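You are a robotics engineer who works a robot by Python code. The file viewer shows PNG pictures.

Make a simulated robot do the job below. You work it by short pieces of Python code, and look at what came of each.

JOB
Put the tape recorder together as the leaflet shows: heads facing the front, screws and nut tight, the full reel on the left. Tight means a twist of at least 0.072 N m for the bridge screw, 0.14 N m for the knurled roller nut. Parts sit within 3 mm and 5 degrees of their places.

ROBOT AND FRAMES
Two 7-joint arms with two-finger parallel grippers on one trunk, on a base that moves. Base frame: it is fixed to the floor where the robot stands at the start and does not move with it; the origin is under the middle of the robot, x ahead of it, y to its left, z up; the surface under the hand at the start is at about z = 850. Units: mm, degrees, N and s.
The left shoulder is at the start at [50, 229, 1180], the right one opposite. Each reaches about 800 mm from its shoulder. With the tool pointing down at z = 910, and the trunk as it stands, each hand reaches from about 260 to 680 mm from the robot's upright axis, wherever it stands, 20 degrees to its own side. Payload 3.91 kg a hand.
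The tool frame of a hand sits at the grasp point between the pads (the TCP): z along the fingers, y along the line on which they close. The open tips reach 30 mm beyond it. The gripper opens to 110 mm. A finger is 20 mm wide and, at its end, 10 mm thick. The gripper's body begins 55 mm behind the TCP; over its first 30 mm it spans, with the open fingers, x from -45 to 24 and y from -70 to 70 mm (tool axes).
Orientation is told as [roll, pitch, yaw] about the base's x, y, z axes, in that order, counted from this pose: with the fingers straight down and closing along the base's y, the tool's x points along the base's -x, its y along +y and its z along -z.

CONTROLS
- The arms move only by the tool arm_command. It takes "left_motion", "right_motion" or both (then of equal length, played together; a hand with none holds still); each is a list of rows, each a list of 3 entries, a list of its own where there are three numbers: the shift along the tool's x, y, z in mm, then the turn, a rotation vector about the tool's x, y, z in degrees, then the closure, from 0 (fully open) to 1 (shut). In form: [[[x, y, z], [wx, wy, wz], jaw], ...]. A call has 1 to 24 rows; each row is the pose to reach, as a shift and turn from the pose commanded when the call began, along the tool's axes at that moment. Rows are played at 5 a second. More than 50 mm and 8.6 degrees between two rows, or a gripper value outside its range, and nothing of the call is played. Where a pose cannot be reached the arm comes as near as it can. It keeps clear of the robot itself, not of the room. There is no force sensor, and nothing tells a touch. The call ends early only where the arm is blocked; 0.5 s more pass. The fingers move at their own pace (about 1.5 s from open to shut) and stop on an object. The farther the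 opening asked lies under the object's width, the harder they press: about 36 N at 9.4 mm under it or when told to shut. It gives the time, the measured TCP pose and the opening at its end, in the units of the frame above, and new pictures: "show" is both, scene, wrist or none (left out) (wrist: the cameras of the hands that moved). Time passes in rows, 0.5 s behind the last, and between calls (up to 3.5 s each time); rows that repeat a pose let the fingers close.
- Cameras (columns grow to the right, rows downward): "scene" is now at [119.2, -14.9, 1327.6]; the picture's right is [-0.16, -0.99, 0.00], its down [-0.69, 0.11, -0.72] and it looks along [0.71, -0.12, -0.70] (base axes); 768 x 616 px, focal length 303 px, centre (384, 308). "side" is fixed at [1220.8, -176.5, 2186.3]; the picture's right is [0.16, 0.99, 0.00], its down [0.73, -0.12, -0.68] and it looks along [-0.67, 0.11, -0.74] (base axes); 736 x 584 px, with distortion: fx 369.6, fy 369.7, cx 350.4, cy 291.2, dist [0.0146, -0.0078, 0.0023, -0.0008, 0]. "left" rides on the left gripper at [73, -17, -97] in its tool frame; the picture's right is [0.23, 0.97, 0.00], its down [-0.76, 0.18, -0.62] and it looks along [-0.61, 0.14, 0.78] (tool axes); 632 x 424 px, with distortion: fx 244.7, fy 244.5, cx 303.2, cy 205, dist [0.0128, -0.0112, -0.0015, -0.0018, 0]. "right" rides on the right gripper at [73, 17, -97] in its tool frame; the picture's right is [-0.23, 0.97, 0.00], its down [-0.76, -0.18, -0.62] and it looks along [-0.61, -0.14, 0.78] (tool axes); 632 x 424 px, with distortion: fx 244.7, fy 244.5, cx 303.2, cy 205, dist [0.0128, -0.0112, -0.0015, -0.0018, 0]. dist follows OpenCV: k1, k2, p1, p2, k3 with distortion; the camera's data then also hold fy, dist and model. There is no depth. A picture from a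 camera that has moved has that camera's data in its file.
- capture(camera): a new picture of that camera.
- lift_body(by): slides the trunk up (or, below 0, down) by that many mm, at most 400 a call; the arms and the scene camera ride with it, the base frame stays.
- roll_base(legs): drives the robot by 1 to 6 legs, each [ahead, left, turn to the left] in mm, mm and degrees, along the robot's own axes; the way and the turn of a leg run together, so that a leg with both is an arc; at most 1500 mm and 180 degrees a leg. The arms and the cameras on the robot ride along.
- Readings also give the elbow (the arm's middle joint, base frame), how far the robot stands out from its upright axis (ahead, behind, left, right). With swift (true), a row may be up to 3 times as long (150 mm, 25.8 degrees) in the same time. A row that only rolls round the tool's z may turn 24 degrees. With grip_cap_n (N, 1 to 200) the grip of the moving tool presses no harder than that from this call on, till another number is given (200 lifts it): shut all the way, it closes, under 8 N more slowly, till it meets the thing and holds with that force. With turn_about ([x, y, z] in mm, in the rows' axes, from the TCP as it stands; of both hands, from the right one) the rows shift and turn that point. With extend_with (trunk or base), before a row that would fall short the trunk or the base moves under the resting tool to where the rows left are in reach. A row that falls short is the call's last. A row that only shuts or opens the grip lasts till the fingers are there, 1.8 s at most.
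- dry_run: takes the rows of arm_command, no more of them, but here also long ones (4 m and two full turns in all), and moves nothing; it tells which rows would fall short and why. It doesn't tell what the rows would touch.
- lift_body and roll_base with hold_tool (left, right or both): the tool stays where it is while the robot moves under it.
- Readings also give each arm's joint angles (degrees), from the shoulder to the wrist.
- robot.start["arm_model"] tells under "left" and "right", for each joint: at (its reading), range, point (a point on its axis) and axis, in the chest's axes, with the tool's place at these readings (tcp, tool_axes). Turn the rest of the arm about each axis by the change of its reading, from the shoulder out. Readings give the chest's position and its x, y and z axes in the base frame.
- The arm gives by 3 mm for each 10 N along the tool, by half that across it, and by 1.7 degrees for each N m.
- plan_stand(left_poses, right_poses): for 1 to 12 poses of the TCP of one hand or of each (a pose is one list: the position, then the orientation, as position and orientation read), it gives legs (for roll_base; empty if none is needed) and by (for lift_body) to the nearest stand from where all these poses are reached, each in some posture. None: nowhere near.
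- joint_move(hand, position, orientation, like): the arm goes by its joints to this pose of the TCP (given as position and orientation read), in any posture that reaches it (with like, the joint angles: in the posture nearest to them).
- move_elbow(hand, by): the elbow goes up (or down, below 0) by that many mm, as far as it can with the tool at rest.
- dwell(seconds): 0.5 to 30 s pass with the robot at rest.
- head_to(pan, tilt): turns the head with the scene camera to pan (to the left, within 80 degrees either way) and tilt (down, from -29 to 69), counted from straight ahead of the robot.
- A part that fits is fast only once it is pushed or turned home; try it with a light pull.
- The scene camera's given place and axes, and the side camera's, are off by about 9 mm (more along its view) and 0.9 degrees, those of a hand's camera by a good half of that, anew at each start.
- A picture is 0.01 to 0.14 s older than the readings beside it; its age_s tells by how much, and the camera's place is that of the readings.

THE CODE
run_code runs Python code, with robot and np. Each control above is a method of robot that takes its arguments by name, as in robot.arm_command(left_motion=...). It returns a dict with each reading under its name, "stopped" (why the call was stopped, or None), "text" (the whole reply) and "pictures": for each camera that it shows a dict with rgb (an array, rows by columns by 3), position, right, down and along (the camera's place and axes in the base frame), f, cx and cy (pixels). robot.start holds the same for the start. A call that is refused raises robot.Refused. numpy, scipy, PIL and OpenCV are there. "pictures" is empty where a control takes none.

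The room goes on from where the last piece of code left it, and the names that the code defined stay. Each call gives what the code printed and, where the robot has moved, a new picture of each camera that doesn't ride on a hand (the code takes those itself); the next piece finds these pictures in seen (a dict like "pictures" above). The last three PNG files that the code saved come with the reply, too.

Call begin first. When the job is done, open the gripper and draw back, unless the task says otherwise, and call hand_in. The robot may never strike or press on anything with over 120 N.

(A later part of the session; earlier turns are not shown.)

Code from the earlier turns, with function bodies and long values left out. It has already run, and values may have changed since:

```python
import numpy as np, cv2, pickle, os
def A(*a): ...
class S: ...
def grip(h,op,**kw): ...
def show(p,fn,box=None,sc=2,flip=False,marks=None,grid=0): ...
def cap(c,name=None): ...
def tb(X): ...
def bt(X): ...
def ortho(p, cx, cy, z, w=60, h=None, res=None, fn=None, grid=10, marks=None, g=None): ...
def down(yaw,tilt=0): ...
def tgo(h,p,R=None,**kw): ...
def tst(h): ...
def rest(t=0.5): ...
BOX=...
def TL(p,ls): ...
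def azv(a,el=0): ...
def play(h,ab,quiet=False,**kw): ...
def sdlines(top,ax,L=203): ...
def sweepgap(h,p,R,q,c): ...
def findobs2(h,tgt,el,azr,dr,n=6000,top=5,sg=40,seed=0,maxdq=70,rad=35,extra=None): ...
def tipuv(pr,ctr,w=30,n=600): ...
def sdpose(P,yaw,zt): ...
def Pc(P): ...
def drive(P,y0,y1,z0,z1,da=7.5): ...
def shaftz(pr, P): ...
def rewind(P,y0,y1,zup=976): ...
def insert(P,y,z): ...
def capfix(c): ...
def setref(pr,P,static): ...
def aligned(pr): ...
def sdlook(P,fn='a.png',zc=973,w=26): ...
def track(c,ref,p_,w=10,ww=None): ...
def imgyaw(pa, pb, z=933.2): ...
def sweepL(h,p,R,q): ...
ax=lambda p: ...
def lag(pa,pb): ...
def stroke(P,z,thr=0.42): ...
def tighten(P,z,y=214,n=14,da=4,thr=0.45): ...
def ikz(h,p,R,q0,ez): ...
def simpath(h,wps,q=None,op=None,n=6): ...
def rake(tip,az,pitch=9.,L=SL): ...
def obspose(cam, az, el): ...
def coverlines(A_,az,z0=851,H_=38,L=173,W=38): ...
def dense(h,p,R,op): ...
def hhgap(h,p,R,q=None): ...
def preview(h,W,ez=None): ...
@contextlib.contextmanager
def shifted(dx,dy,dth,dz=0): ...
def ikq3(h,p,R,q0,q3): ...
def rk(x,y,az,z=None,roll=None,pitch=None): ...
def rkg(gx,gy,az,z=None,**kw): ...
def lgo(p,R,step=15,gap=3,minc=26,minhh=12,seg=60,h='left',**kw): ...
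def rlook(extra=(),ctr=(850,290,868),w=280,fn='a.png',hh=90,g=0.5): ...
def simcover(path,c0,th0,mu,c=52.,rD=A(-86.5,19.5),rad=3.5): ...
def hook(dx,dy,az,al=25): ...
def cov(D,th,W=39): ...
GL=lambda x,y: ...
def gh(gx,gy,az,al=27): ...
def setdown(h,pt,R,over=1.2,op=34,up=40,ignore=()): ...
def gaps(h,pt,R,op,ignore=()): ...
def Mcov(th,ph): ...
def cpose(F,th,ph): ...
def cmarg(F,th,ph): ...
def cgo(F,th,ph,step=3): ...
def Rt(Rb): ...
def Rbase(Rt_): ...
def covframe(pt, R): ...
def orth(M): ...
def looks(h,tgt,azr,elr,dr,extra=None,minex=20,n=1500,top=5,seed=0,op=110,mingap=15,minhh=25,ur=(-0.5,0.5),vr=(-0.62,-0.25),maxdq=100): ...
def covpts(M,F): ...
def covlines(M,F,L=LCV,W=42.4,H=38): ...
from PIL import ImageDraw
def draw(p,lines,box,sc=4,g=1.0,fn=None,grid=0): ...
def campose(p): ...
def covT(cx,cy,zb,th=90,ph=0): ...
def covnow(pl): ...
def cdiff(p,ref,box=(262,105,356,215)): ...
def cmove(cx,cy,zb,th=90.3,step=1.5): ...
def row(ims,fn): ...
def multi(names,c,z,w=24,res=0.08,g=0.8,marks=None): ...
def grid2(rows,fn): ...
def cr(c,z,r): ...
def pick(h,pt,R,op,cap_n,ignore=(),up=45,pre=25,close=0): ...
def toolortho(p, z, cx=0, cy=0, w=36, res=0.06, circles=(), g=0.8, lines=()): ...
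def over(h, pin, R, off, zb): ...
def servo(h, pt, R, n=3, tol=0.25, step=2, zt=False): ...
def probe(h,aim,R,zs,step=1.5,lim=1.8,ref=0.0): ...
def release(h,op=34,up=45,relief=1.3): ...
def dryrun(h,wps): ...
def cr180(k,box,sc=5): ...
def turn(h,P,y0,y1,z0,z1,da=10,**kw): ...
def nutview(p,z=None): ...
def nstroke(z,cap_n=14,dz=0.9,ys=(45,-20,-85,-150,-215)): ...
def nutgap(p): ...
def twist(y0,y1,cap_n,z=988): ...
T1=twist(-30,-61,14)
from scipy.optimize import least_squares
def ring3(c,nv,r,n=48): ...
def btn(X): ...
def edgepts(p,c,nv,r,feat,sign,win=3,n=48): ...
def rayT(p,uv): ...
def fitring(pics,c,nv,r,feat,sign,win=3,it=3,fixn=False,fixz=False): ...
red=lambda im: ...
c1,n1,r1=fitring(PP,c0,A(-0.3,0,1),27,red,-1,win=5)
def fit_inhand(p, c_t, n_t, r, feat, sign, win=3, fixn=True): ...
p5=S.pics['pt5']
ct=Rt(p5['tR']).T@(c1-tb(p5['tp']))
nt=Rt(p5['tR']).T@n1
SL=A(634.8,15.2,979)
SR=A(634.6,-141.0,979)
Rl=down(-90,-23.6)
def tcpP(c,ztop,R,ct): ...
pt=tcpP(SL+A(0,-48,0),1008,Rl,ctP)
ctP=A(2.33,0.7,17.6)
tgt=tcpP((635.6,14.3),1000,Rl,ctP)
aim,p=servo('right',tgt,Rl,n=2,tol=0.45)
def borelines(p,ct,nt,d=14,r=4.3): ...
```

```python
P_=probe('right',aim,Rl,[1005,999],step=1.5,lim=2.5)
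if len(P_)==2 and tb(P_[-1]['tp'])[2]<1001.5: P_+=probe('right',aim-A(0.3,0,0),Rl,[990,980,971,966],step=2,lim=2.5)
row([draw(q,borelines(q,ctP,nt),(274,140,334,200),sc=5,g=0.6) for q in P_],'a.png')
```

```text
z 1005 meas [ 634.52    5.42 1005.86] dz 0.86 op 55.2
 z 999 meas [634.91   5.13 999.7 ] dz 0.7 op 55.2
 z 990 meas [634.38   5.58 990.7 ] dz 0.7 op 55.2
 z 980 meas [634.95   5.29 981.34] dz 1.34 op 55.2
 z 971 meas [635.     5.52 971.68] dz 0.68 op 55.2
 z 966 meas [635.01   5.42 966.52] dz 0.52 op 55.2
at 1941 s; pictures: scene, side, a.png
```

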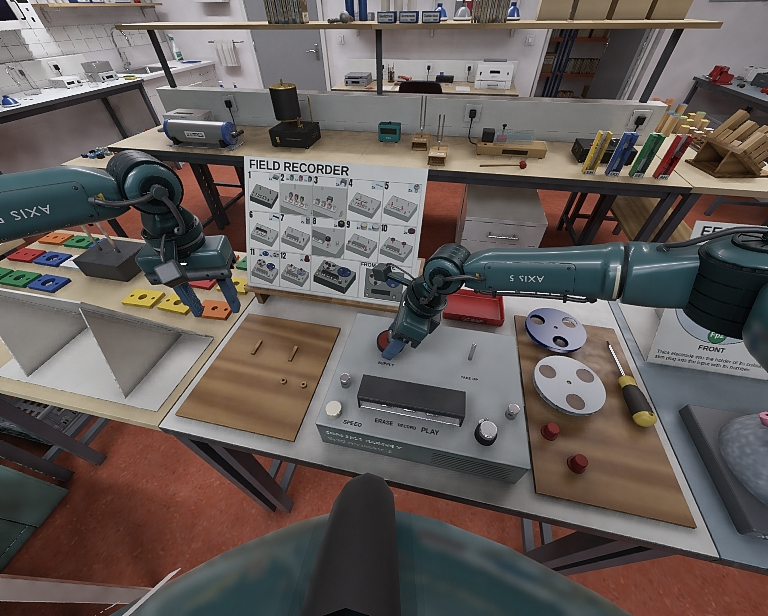

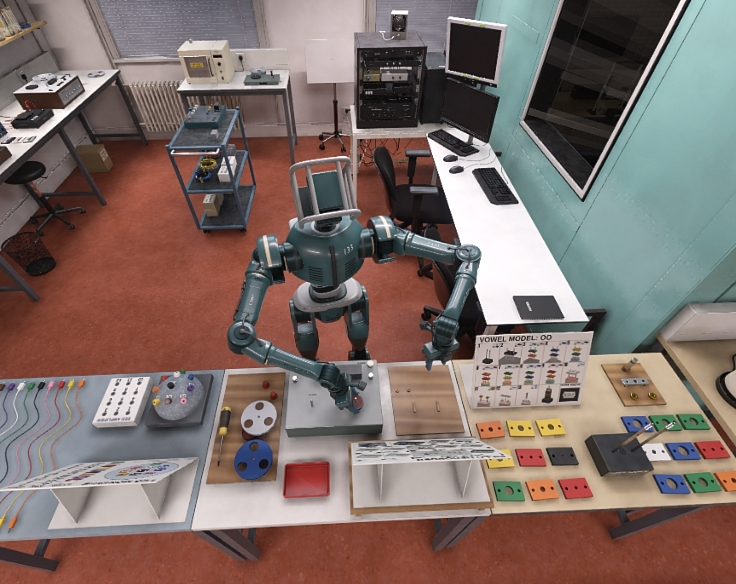

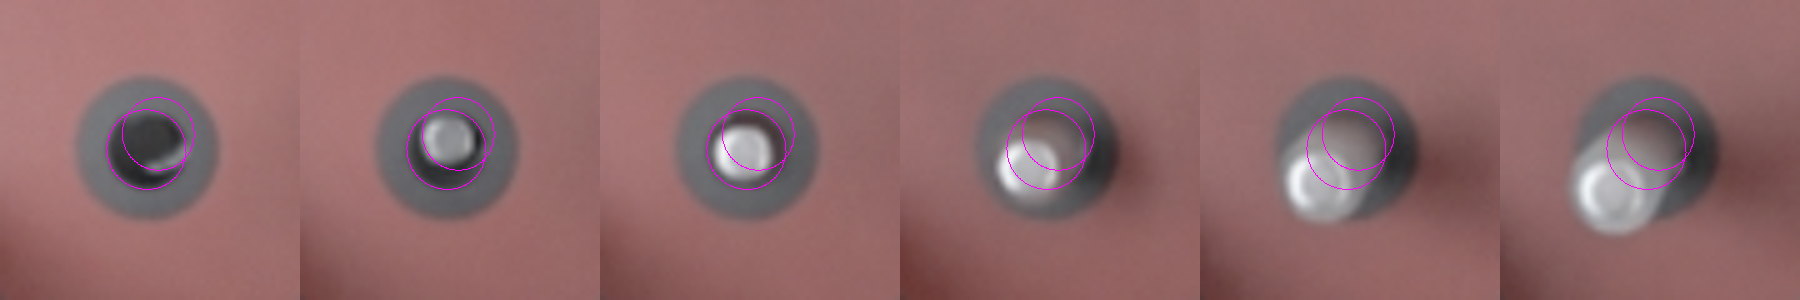

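```python
P_=probe('right',aim-A(0.3,0,0),Rl,[964.8],step=1,lim=2.5)
fit_inhand(P_[0],ctP,nt,r1,red,-1)
p,p2=release('right',op=70,up=65,relief=0)
ct3,_=fit_inhand(p,ctP,nt,r1,red,-1);print(tb(p['tp']+p['tR']@ct3))
c_,n_,r_=fitring([p,p2],A(635,14.5,948),A(0,0,1),23.9,red,-1)
BOX['platL']=(607,663,-13,43,950)
row([draw(q,[],(180,40,440,260),sc=3,g=0.7) for q in(p,p2)],'a.png')
```

```text
z 964.8 meas [635.15   5.7  965.35] dz 0.55 op 55.2
tool c [ 2.27  0.71 17.66] n [ 0.4  -0.01 -0.92] rms 0.06
tool c [ 1.5   0.59 19.86] n [ 0.4  -0.01 -0.92] rms 0.05
[635.74  15.09 947.78]
c [635.59  14.58 944.99] n [ 0.03 -0.02  1.  ] tilt 2.1 r 24.38 rms 0.1
at 1946 s; pictures: scene, side, a.png
```

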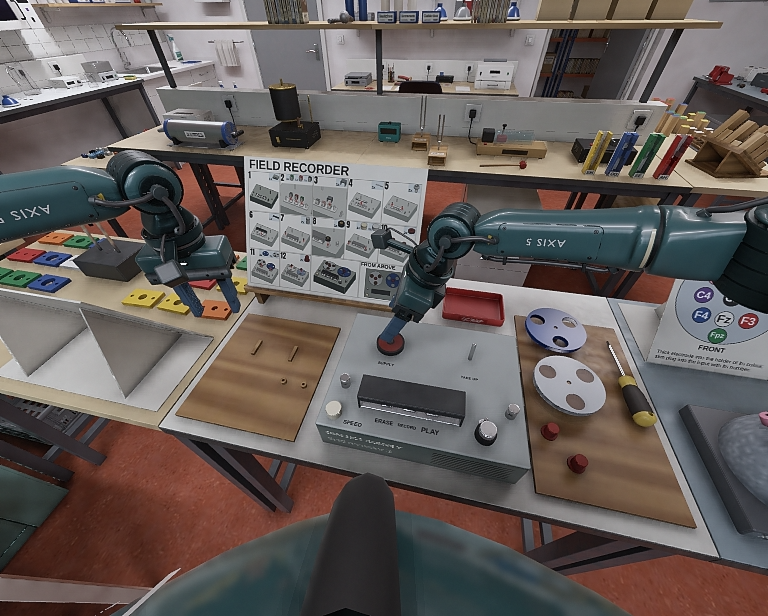

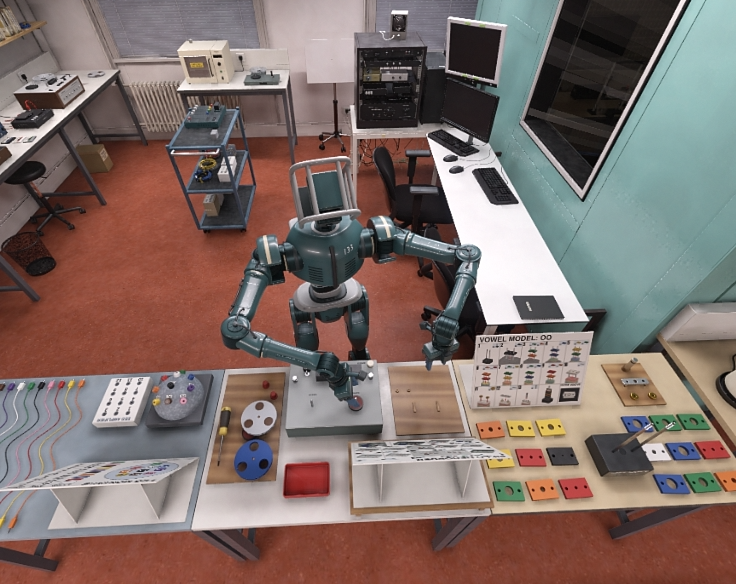

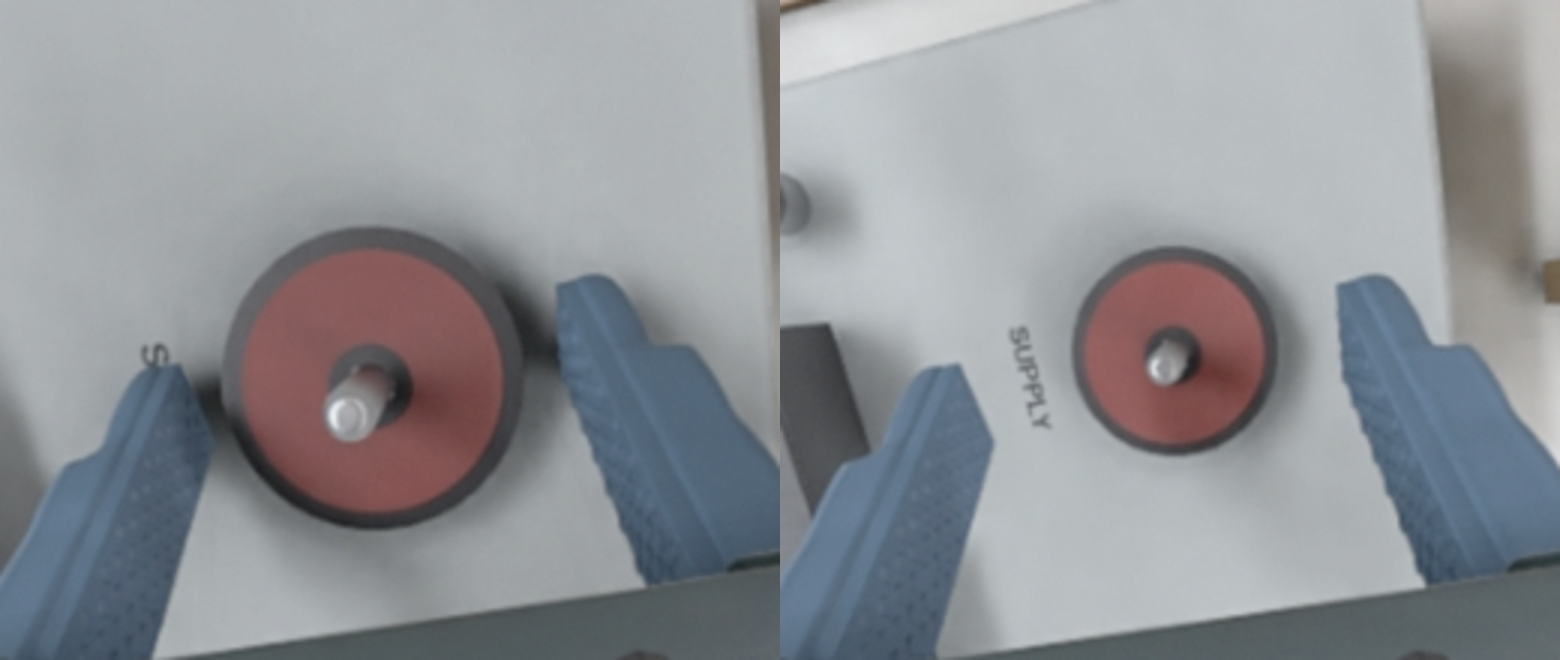

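```python
ims=[]
for k in ['rb1','rb2','rb3','sd_a','sd_c','sd_h']:
    im=draw(S.pics[k],[],(0,0,632,290),sc=1.3,g=0.7);ImageDraw.Draw(im).text((5,5),k,fill=(255,255,0));ims.append(im)
grid2([ims[:2],ims[2:4],ims[4:]],'a.png')
```

```text
at 1946 s; pictures: a.png
```

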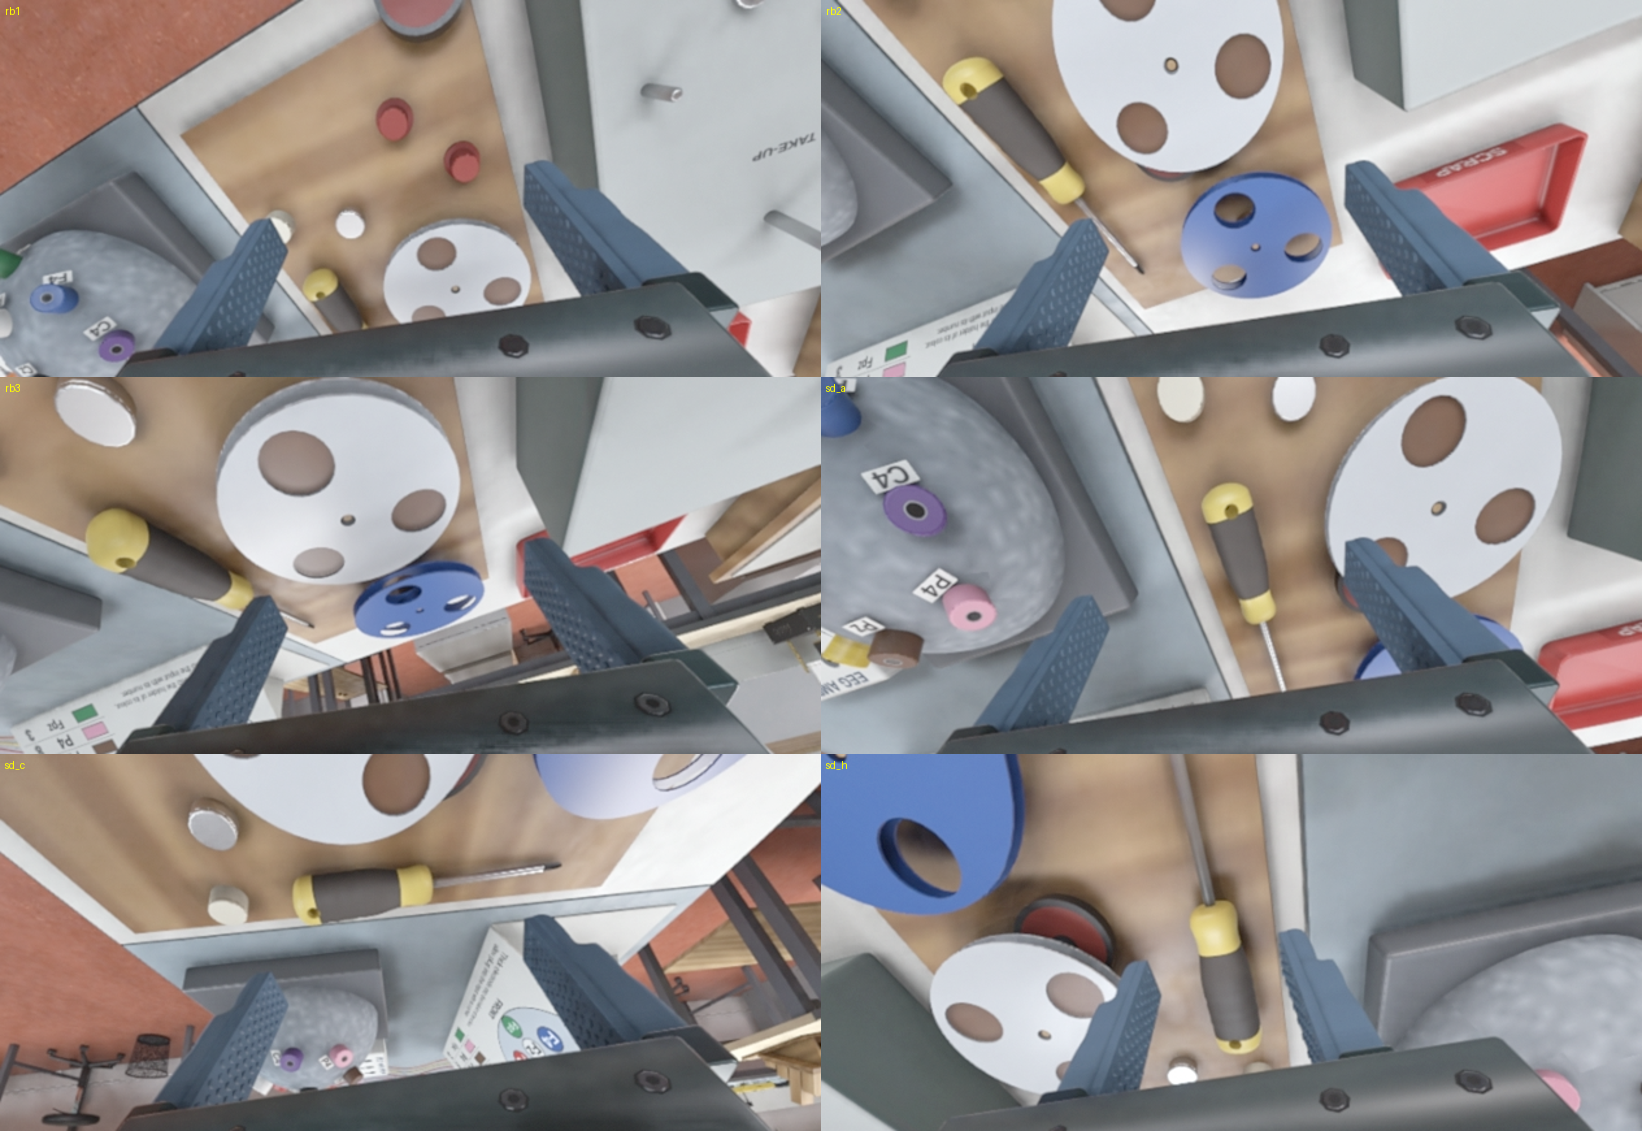

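```python
lgo(bt(A(630,-200,1060)),down(-90),step=25,h='right',jaw=0.0)
R=down(-180,-10)
for nm,pt in(('re0',(600,-345,985)),('re1',(680,-345,985)),('re2',(745,-345,985))):
    lgo(bt(A(*pt)),R,step=20,h='right');rest();cap('right',nm)
tst('right')
show(S.pics['re0'],'a.png',sc=2);show(S.pics['re1'],'b.png',sc=2);show(S.pics['re2'],'c.png',sc=2)
```

```text
right table p [ 744.4  -344.73  985.5 ] aim [ 745. -345.  985.] yaw 180.2 rp [ 0.1 10.1] op 109.9 q [  90   57 -111   81  -93   61   39] elb [ 471. -494. 1279.]
at 1961 s; pictures: scene, side, a.png, b.png, c.png
```

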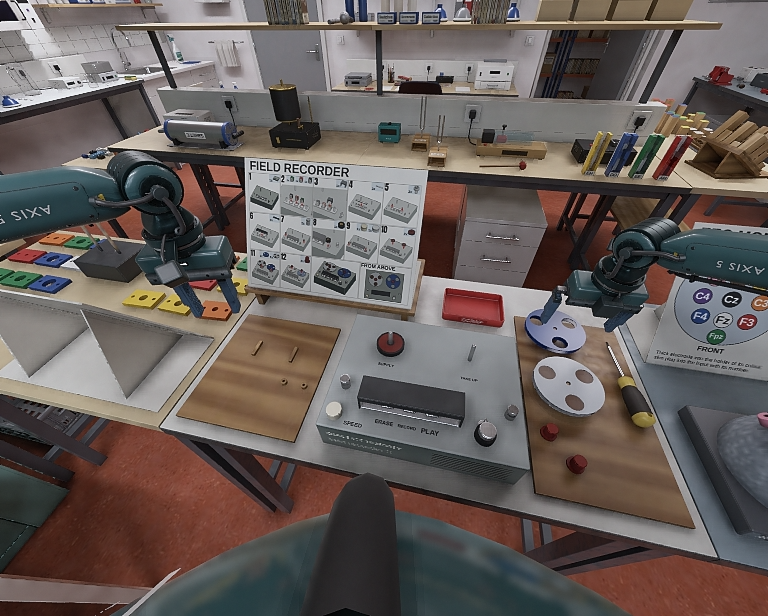

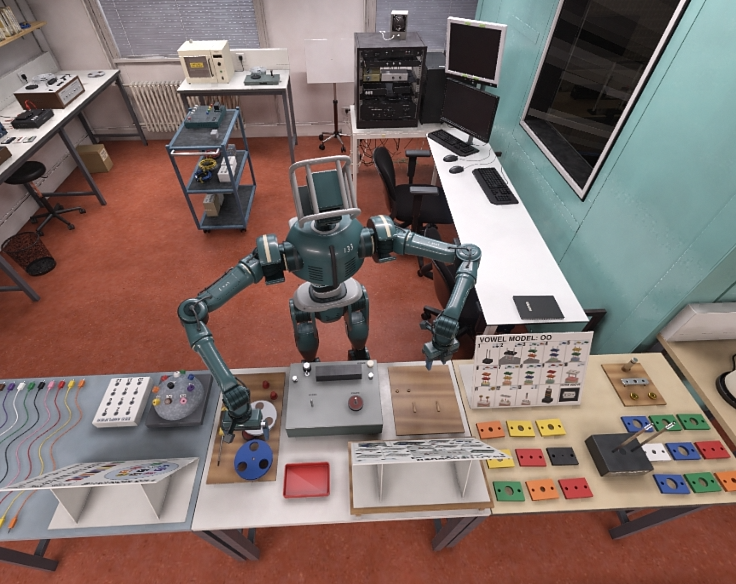

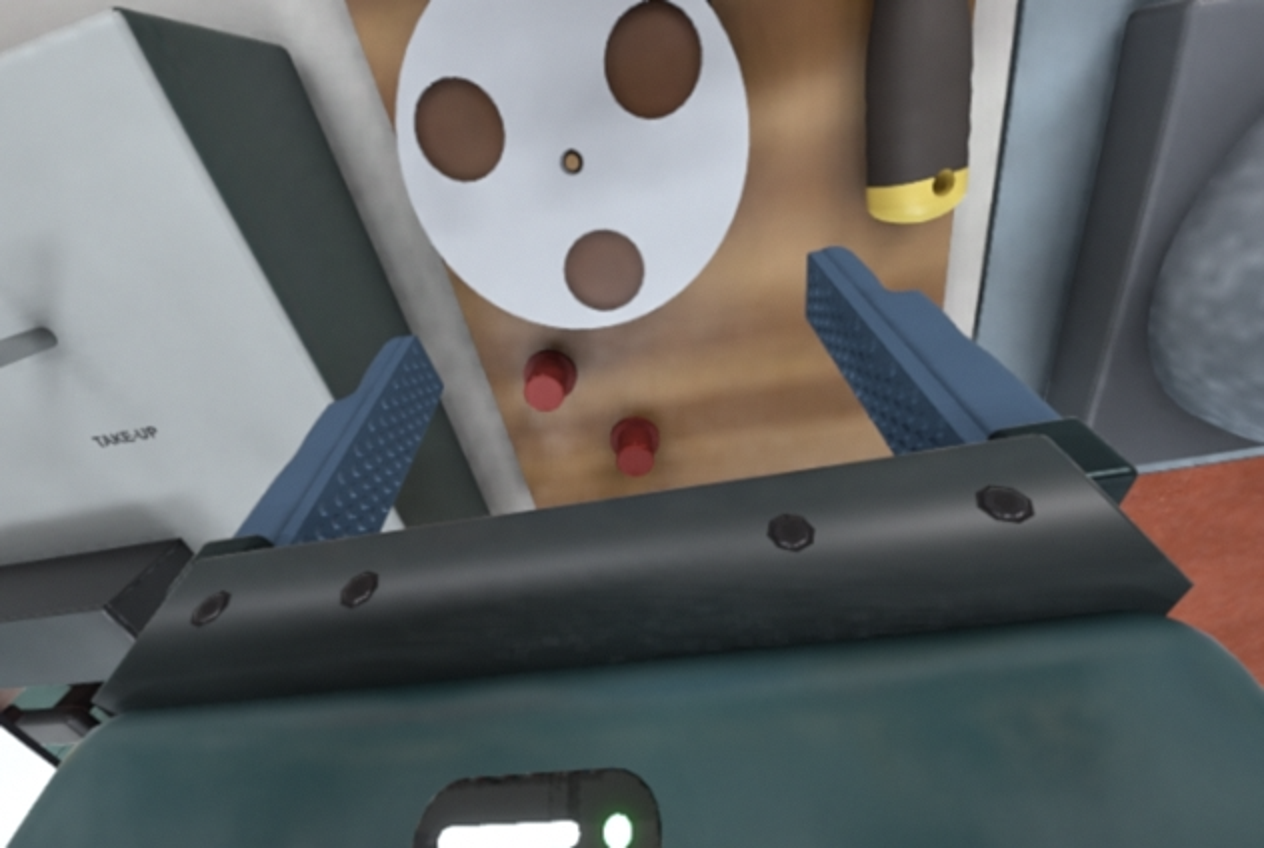

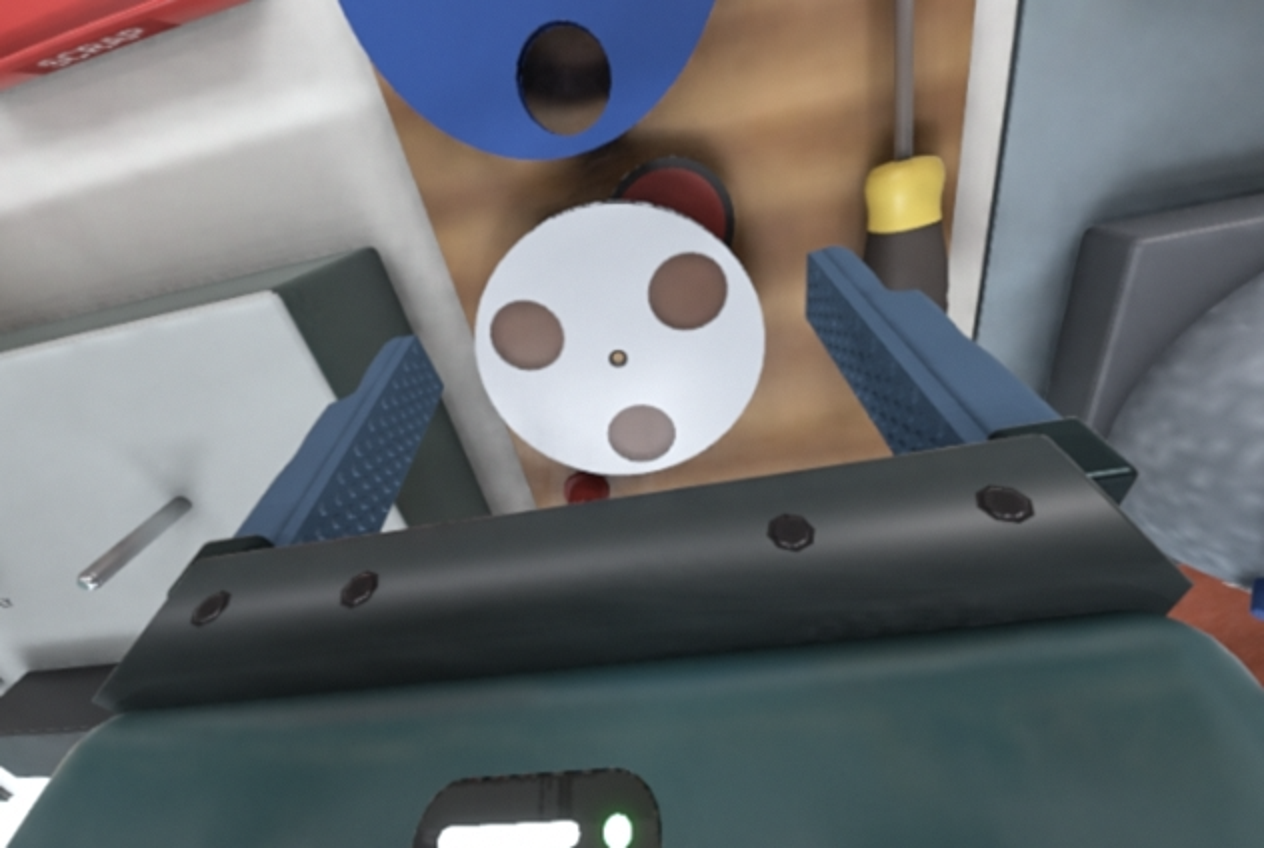

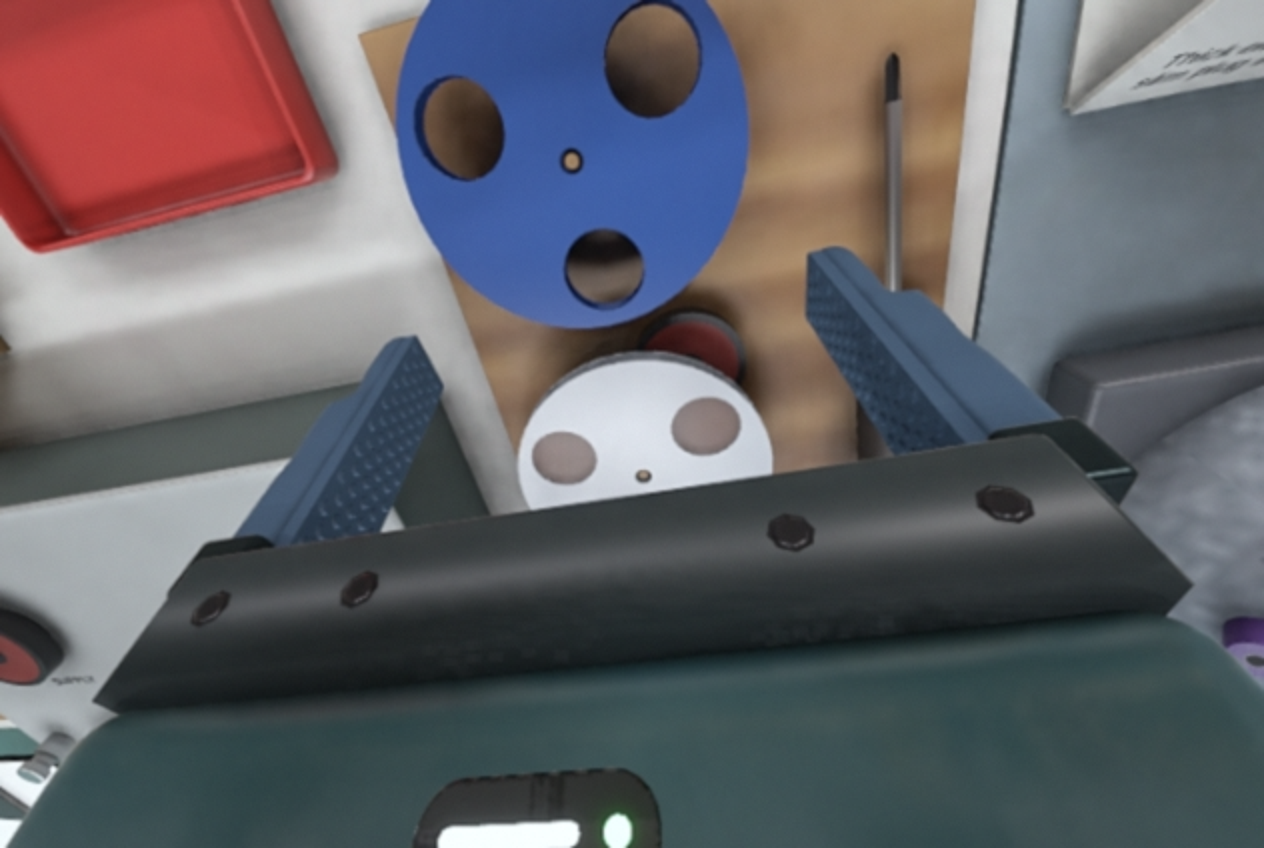

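```python
blue=lambda im:im[...,2]-im[...,0]
cW,nW,rW=fitring([S.pics[k] for k in('re0','re1','kn0','pt0')],A(648,-338,892),A(0,0,1),62.5,lambda im:im[...,2],-1,win=4)
cB,nB,rB=fitring([S.pics[k] for k in('re1','re2')],A(794,-338,892),A(0,0,1),62.5,blue,-1,win=4,fixn=True)
row([ortho(S.pics['re0'],648,-338,cW[2],w=140,res=0.2,g=0.8,marks=[ring3(cW,nW,rW)]),ortho(S.pics['re2'],794,-338,cB[2],w=140,res=0.2,g=0.8,marks=[ring3(cB,nB,rB)])],'a.png')
row([draw(S.pics['kn0'],[],(90,0,250,95),sc=6,g=0.8),draw(S.pics['rb3'],[],(150,0,290,110),sc=6,g=0.8)],'b.png')
row([ortho(S.pics[k],700,-365,872,w=90,res=0.15,g=0.6) for k in('re1','re2','sd_h')],'c.png')
```

```text
c [ 647.28 -338.87  893.79] n [ 0.01 -0.01  1.  ] tilt 0.8 r 63.39 rms 0.37
c [ 791.46 -338.51  893.47] n [-0. -0.  1.] tilt 0.2 r 63.26 rms 0.3
at 1961 s; pictures: a.png, b.png, c.png
```

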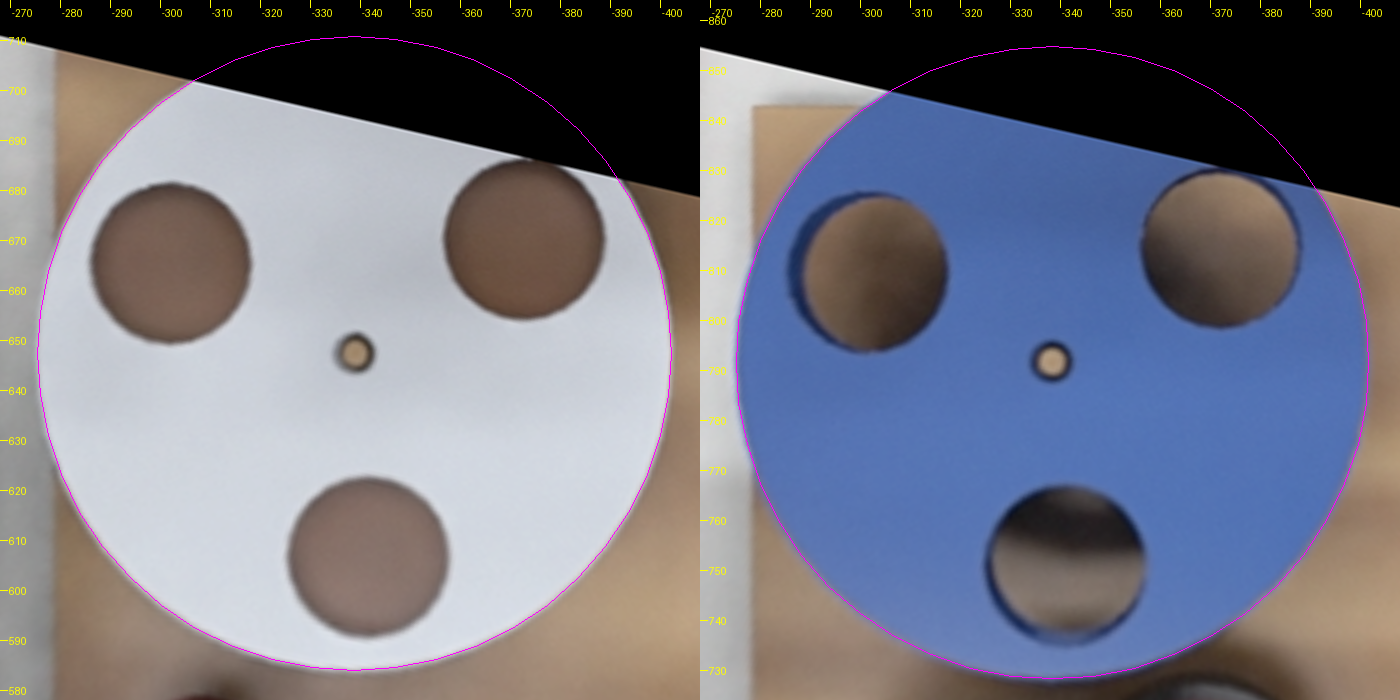

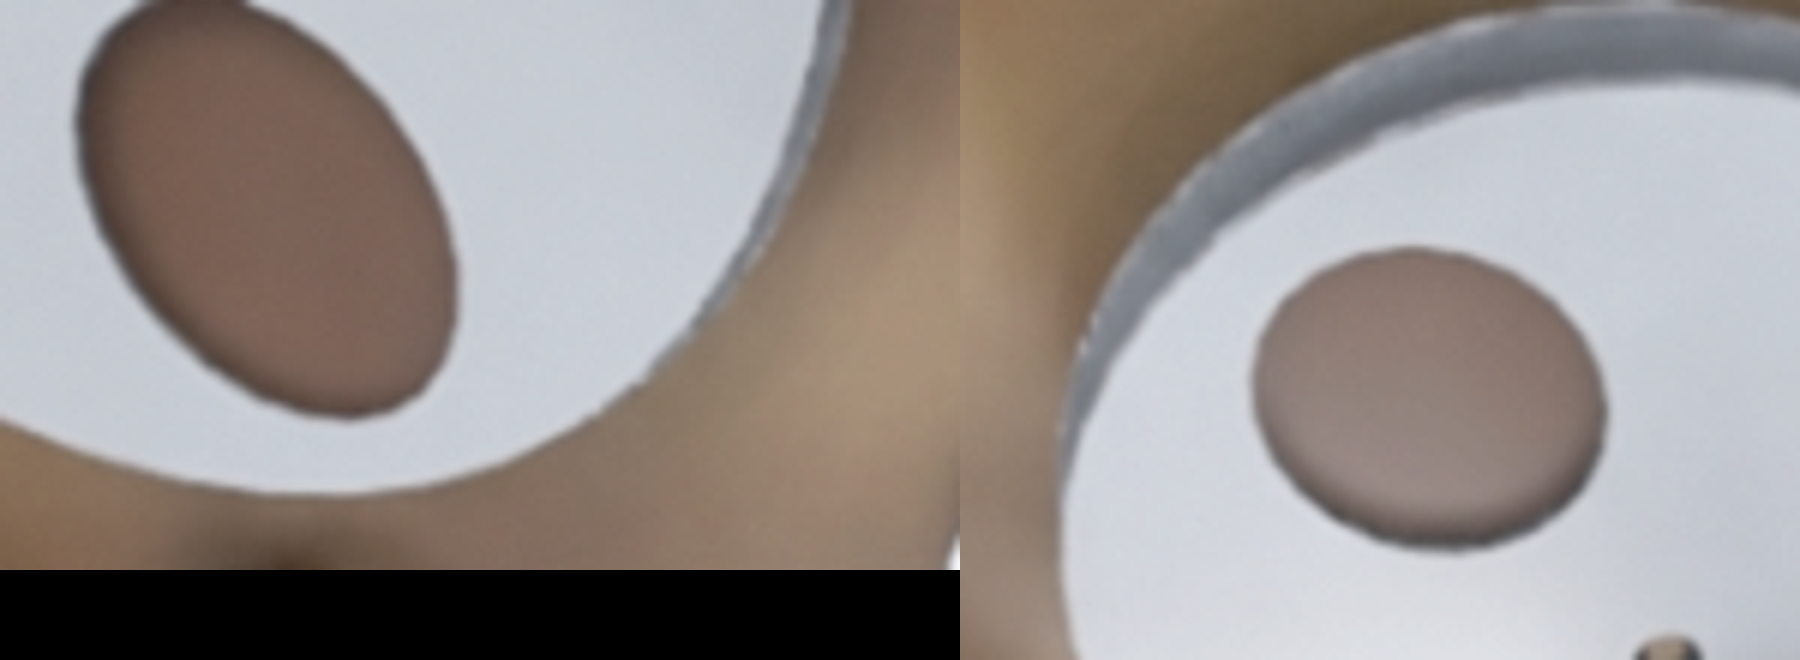

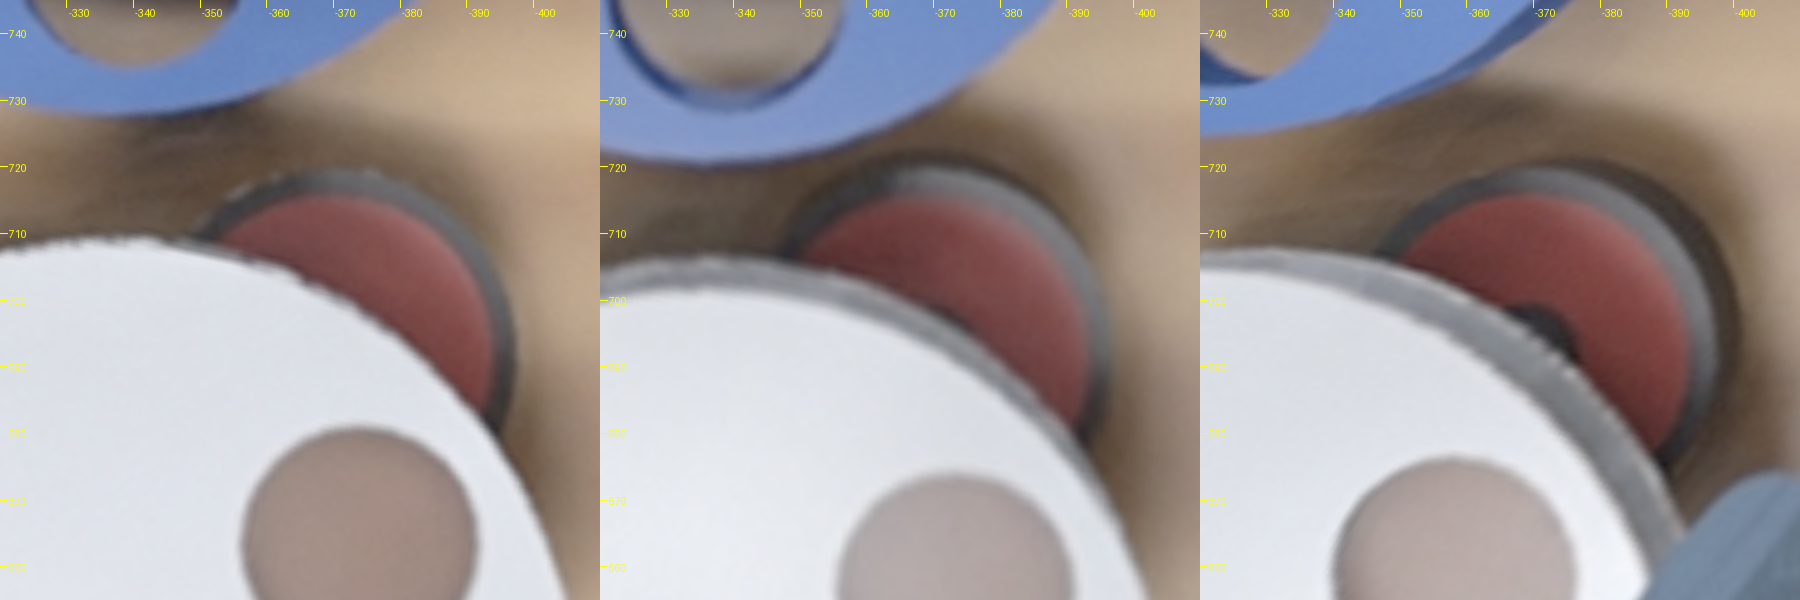

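```python
CW=A(647.3,-338.9);CB=A(791.5,-338.5);CP=A(692,-369.6);RR_=63.4
def fpts(op):
    P=[]
    for s in(1,-1):
        for z in list(np.arange(30,-56,-3.0)):
            t=10 if z>13 else 18.5
            if z<-45: t=23
            for x in(-10,-5,0,5,10):
                for y in(0,t/2,t): P.append((x,s*(op/2+y),z))
    for x in np.linspace(-45,24,8):
        for y in np.linspace(-70,70,15):
            for z in(-55,-70,-85): P.append((x,y,z))
    P+=[(73+a,17+b,-97+c) for a in(-22,22) for b in(-22,22) for c in(-22,15)]
    return np.array(P,float)
def cylgap(P,c,r,z0,z1):
    dr=np.hypot(P[:,0]-c[0],P[:,1]-c[1])-r;dz=np.maximum(z0-P[:,2],P[:,2]-z1)
    return np.where((dr<0)&(dz<0),np.maximum(dr,dz),np.hypot(np.maximum(dr,0),np.maximum(dz,0))).min()
def boxg(P,b):
    dx=np.maximum(np.maximum(b[0]-P[:,0],P[:,0]-b[1]),0);dy=np.maximum(np.maximum(b[2]-P[:,1],P[:,1]-b[3]),0);dz=np.maximum(P[:,2]-b[4],0)
    return np.sqrt(dx**2+dy**2+dz**2).min()
res=[];FP=fpts(62);FC=fpts(53)
for az in range(-85,-30,5):
  for tilt in range(0,61,10):
    # hand lies toward az from the platter, camera side up
    R=down(az,-tilt);Rm=Rt(R);o=azv(az)
    for s in(-3,0,3,6,9,12):
        # pad outline's foremost point within the disc's height is s outward of the diameter
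        pad=np.array([(x,0,z) for x in np.linspace(-10,10,11) for z in np.arange(30,0,-1.0)])@Rm.T
        z0=860-pad[:,2].min();m=(pad[:,2]+z0>864)&(pad[:,2]+z0<870)
        a=(pad[m]@o).min();T=A(CP[0],CP[1],z0)+o*(s-a)
        P=np.vstack([FP,FC])@Rm.T+T
        g=(cylgap(P,CW,RR_,881.5,894),cylgap(P,CB,RR_,881.5,894),boxg(P,(590,720,-484,-448,892)),boxg(P,(720,800,-470,-462,878)),P[:,2].min()-858)
        res.append((min(g[:4]),az,tilt,s,np.round(g,1),np.round(T,1)))
for s in(-3,0,3,6,9,12):
    for r in sorted([r for r in res if r[3]==s],key=lambda r:-r[0])[:3]: print(r[1:])
print(Rt(down(-60,-40)))
```

```text
(-80, 50, -3, array([-5.4, -5.4,  0. , 10.6,  2. ]), array([ 695.7, -390.5,  886.9]))
(-75, 50, -3, array([-5.4, -5.4,  0. , 11.1,  2. ]), array([ 697.5, -390.1,  886.9]))
(-85, 50, -3, array([-5.4, -4.1,  0. , 10.1,  2. ]), array([ 693.9, -390.8,  886.9]))
(-85, 50, 0, array([-5.4, -2.6,  0. ,  9.8,  2. ]), array([ 694.1, -393.8,  886.9]))
(-80, 50, 0, array([-5.4, -5.2,  0. , 10. ,  2. ]), array([ 696.2, -393.5,  886.9]))
(-75, 50, 0, array([-5.4, -5.4,  0. , 10.2,  2. ]), array([ 698.3, -393. ,  886.9]))
(-75, 40, 3, array([-5.1, -5.1, 10.6, 24.8,  2. ]), array([ 698.6, -394.1,  889.4]))
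(-75, 50, 3, array([-5.4, -5.4,  0. ,  9.8,  2. ]), array([ 699.1, -395.9,  886.9]))
(-85, 50, 3, array([-5.4, -1. ,  0. ,  9.8,  2. ]), array([ 694.4, -396.8,  886.9]))
(-75, 60, 6, array([-4.8, -4.8,  0. ,  0. ,  2. ]), array([ 700.3, -400.5,  883.7]))
(-75, 20, 6, array([-5.1, -5.1, 28.7, 50.9,  2. ]), array([ 698.6, -394.4,  891.6]))
(-80, 40, 6, array([-5.1, -3.4, 10.6, 24.6,  2. ]), array([ 696.9, -397.5,  889.4]))
(-75, 60, 9, array([-3.3, -3.8,  0. ,  0. ,  2. ]), array([ 701.1, -403.4,  883.7]))
(-75, 30, 9, array([-4.4, -4.5, 21. , 38.1,  2. ]), array([ 700. , -399.5,  891. ]))
(-75, 50, 9, array([-4.5, -4.5,  0. ,  9.8,  2. ]), array([ 700.6, -401.7,  886.9]))
(-75, 60, 12, array([-2.2, -2.5,  0. ,  0. ,  2. ]), array([ 701.8, -406.3,  883.7]))
(-80, 60, 12, array([-3.3,  1.4,  0. ,  0. ,  2. ]), array([ 698.6, -407. ,  883.7]))
(-75, 50, 12, array([-3.5, -3.3,  0. ,  9.8,  2. ]), array([ 701.4, -404.6,  886.9]))
[[-0.38  0.87 -0.32]
 [ 0.66  0.5   0.56]
 [ 0.64  0.   -0.77]]
at 1961 s; pictures: none, as the robot has not moved
```

```python
az=-38;R=down(az-180);o=azv(az)
TD=A(CW[0],CW[1],0)+o*(63.4+3.0+10)+A(0,0,902)
P=fpts(0)@Rt(R).T+TD;print(TD,cylgap(P,CW,RR_,881.5,894),cylgap(P,CB,RR_,881.5,894),np.hypot(*(TD[:2]-CP)))
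lgo(bt(A(730,-380,985)),down(-200),step=20,h='right');grip('right',0,grip_cap_n=20,quiet=True)
lgo(bt(TD+A(0,0,45)),R,step=12,h='right');rest()
aim,p=servo('right',TD+A(0,0,27),R,n=1,tol=0.5,step=5);tst('right')
draw(p,[cr(CW,893.6,63.4),cr(CP,872,27.6)],(150,20,450,260),sc=4,g=0.7,fn='a.png')
```

```text
[ 707.5  -385.94  902.  ] 3.000000000000007 12.17538548216067 22.522369254851075
servo [-0.56  0.37  0.98] aim off [ 0.4  -0.28  0.  ]
right table p [ 706.71 -386.54  929.6 ] aim [ 707.91 -386.22  929.  ] yaw 141.7 rp [-0.2  0.1] op 0.1 q [  84   58 -113   76  -86   62   68] elb [ 466. -501. 1256.]
at 1971 s; pictures: scene, side, a.png
```

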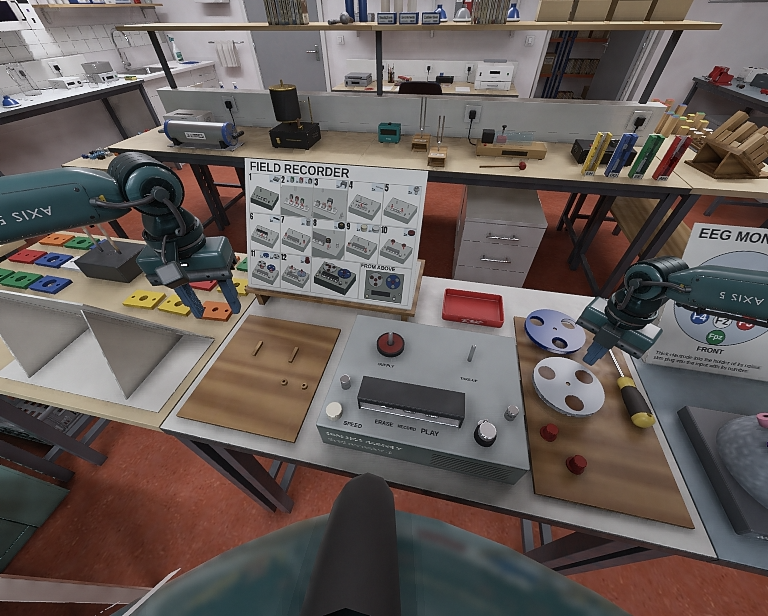

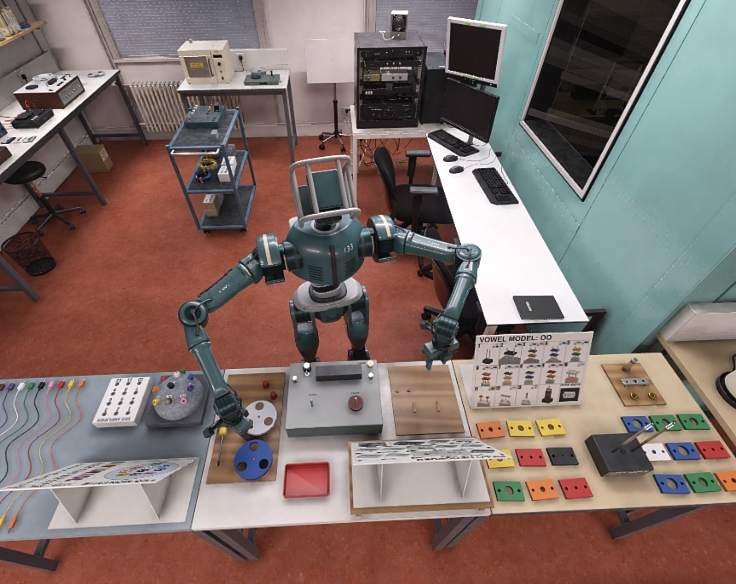

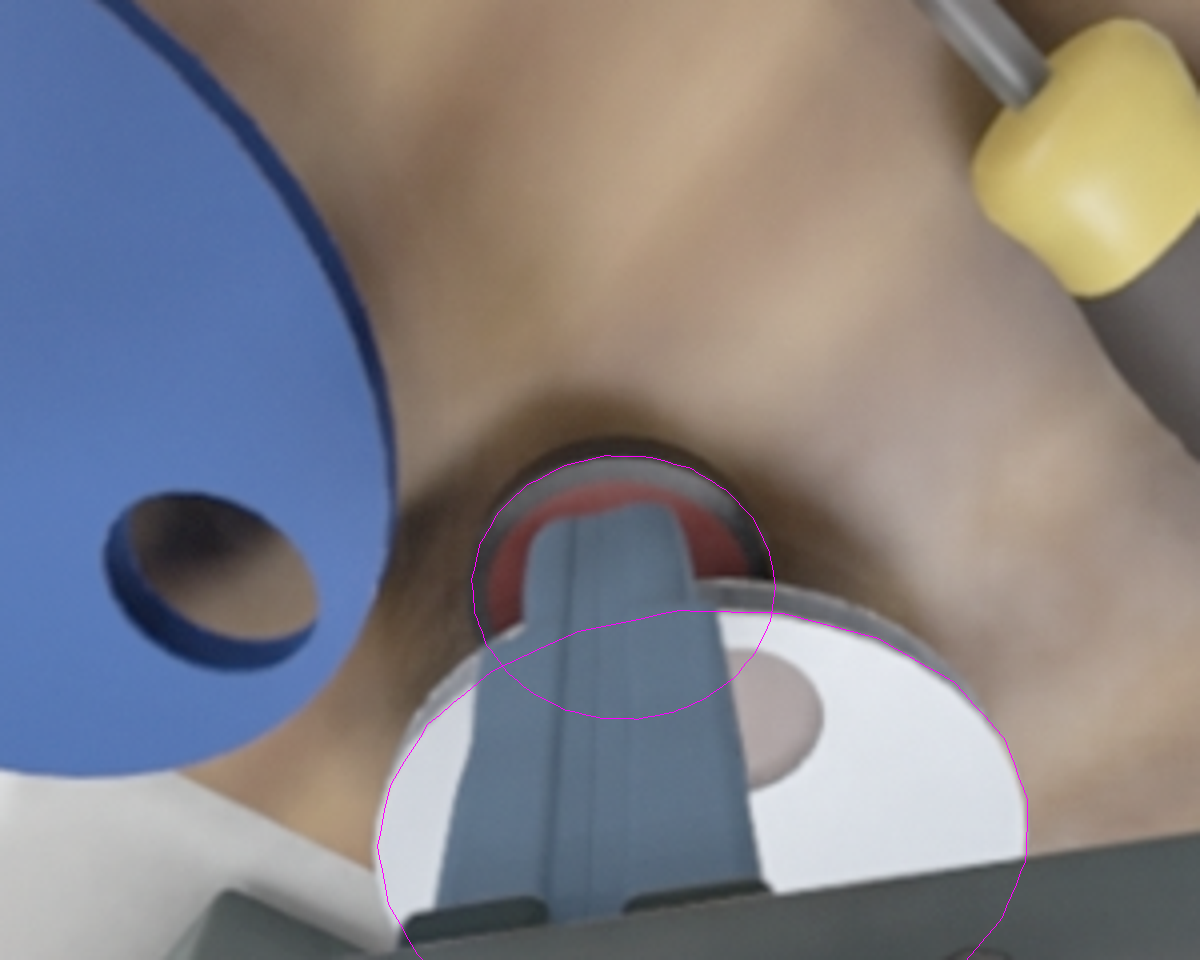

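```python
P_=probe('right',aim,R,[912,904,901.5,900,898.5],step=2,lim=2.4)
row([draw(p,[cr(CW,893.6,63.4),cr(CP,872,27.6)],(230,90,390,230),sc=3.5,g=0.7) for p in P_[-3:]],'a.png')
```

```text
z 912 meas [ 707.53 -386.15  913.24] dz 1.24 op 0.1
 z 904 meas [ 707.21 -384.98  905.17] dz 1.17 op 0.1
 z 901.5 meas [ 706.97 -385.46  902.39] dz 0.89 op 0.1
 z 900 meas [ 707.68 -385.93  901.69] dz 1.69 op 0.1
 z 898.5 meas [ 707.33 -386.24  901.42] dz 2.92 op 0.1
at 1979 s; pictures: scene, side, a.png
```

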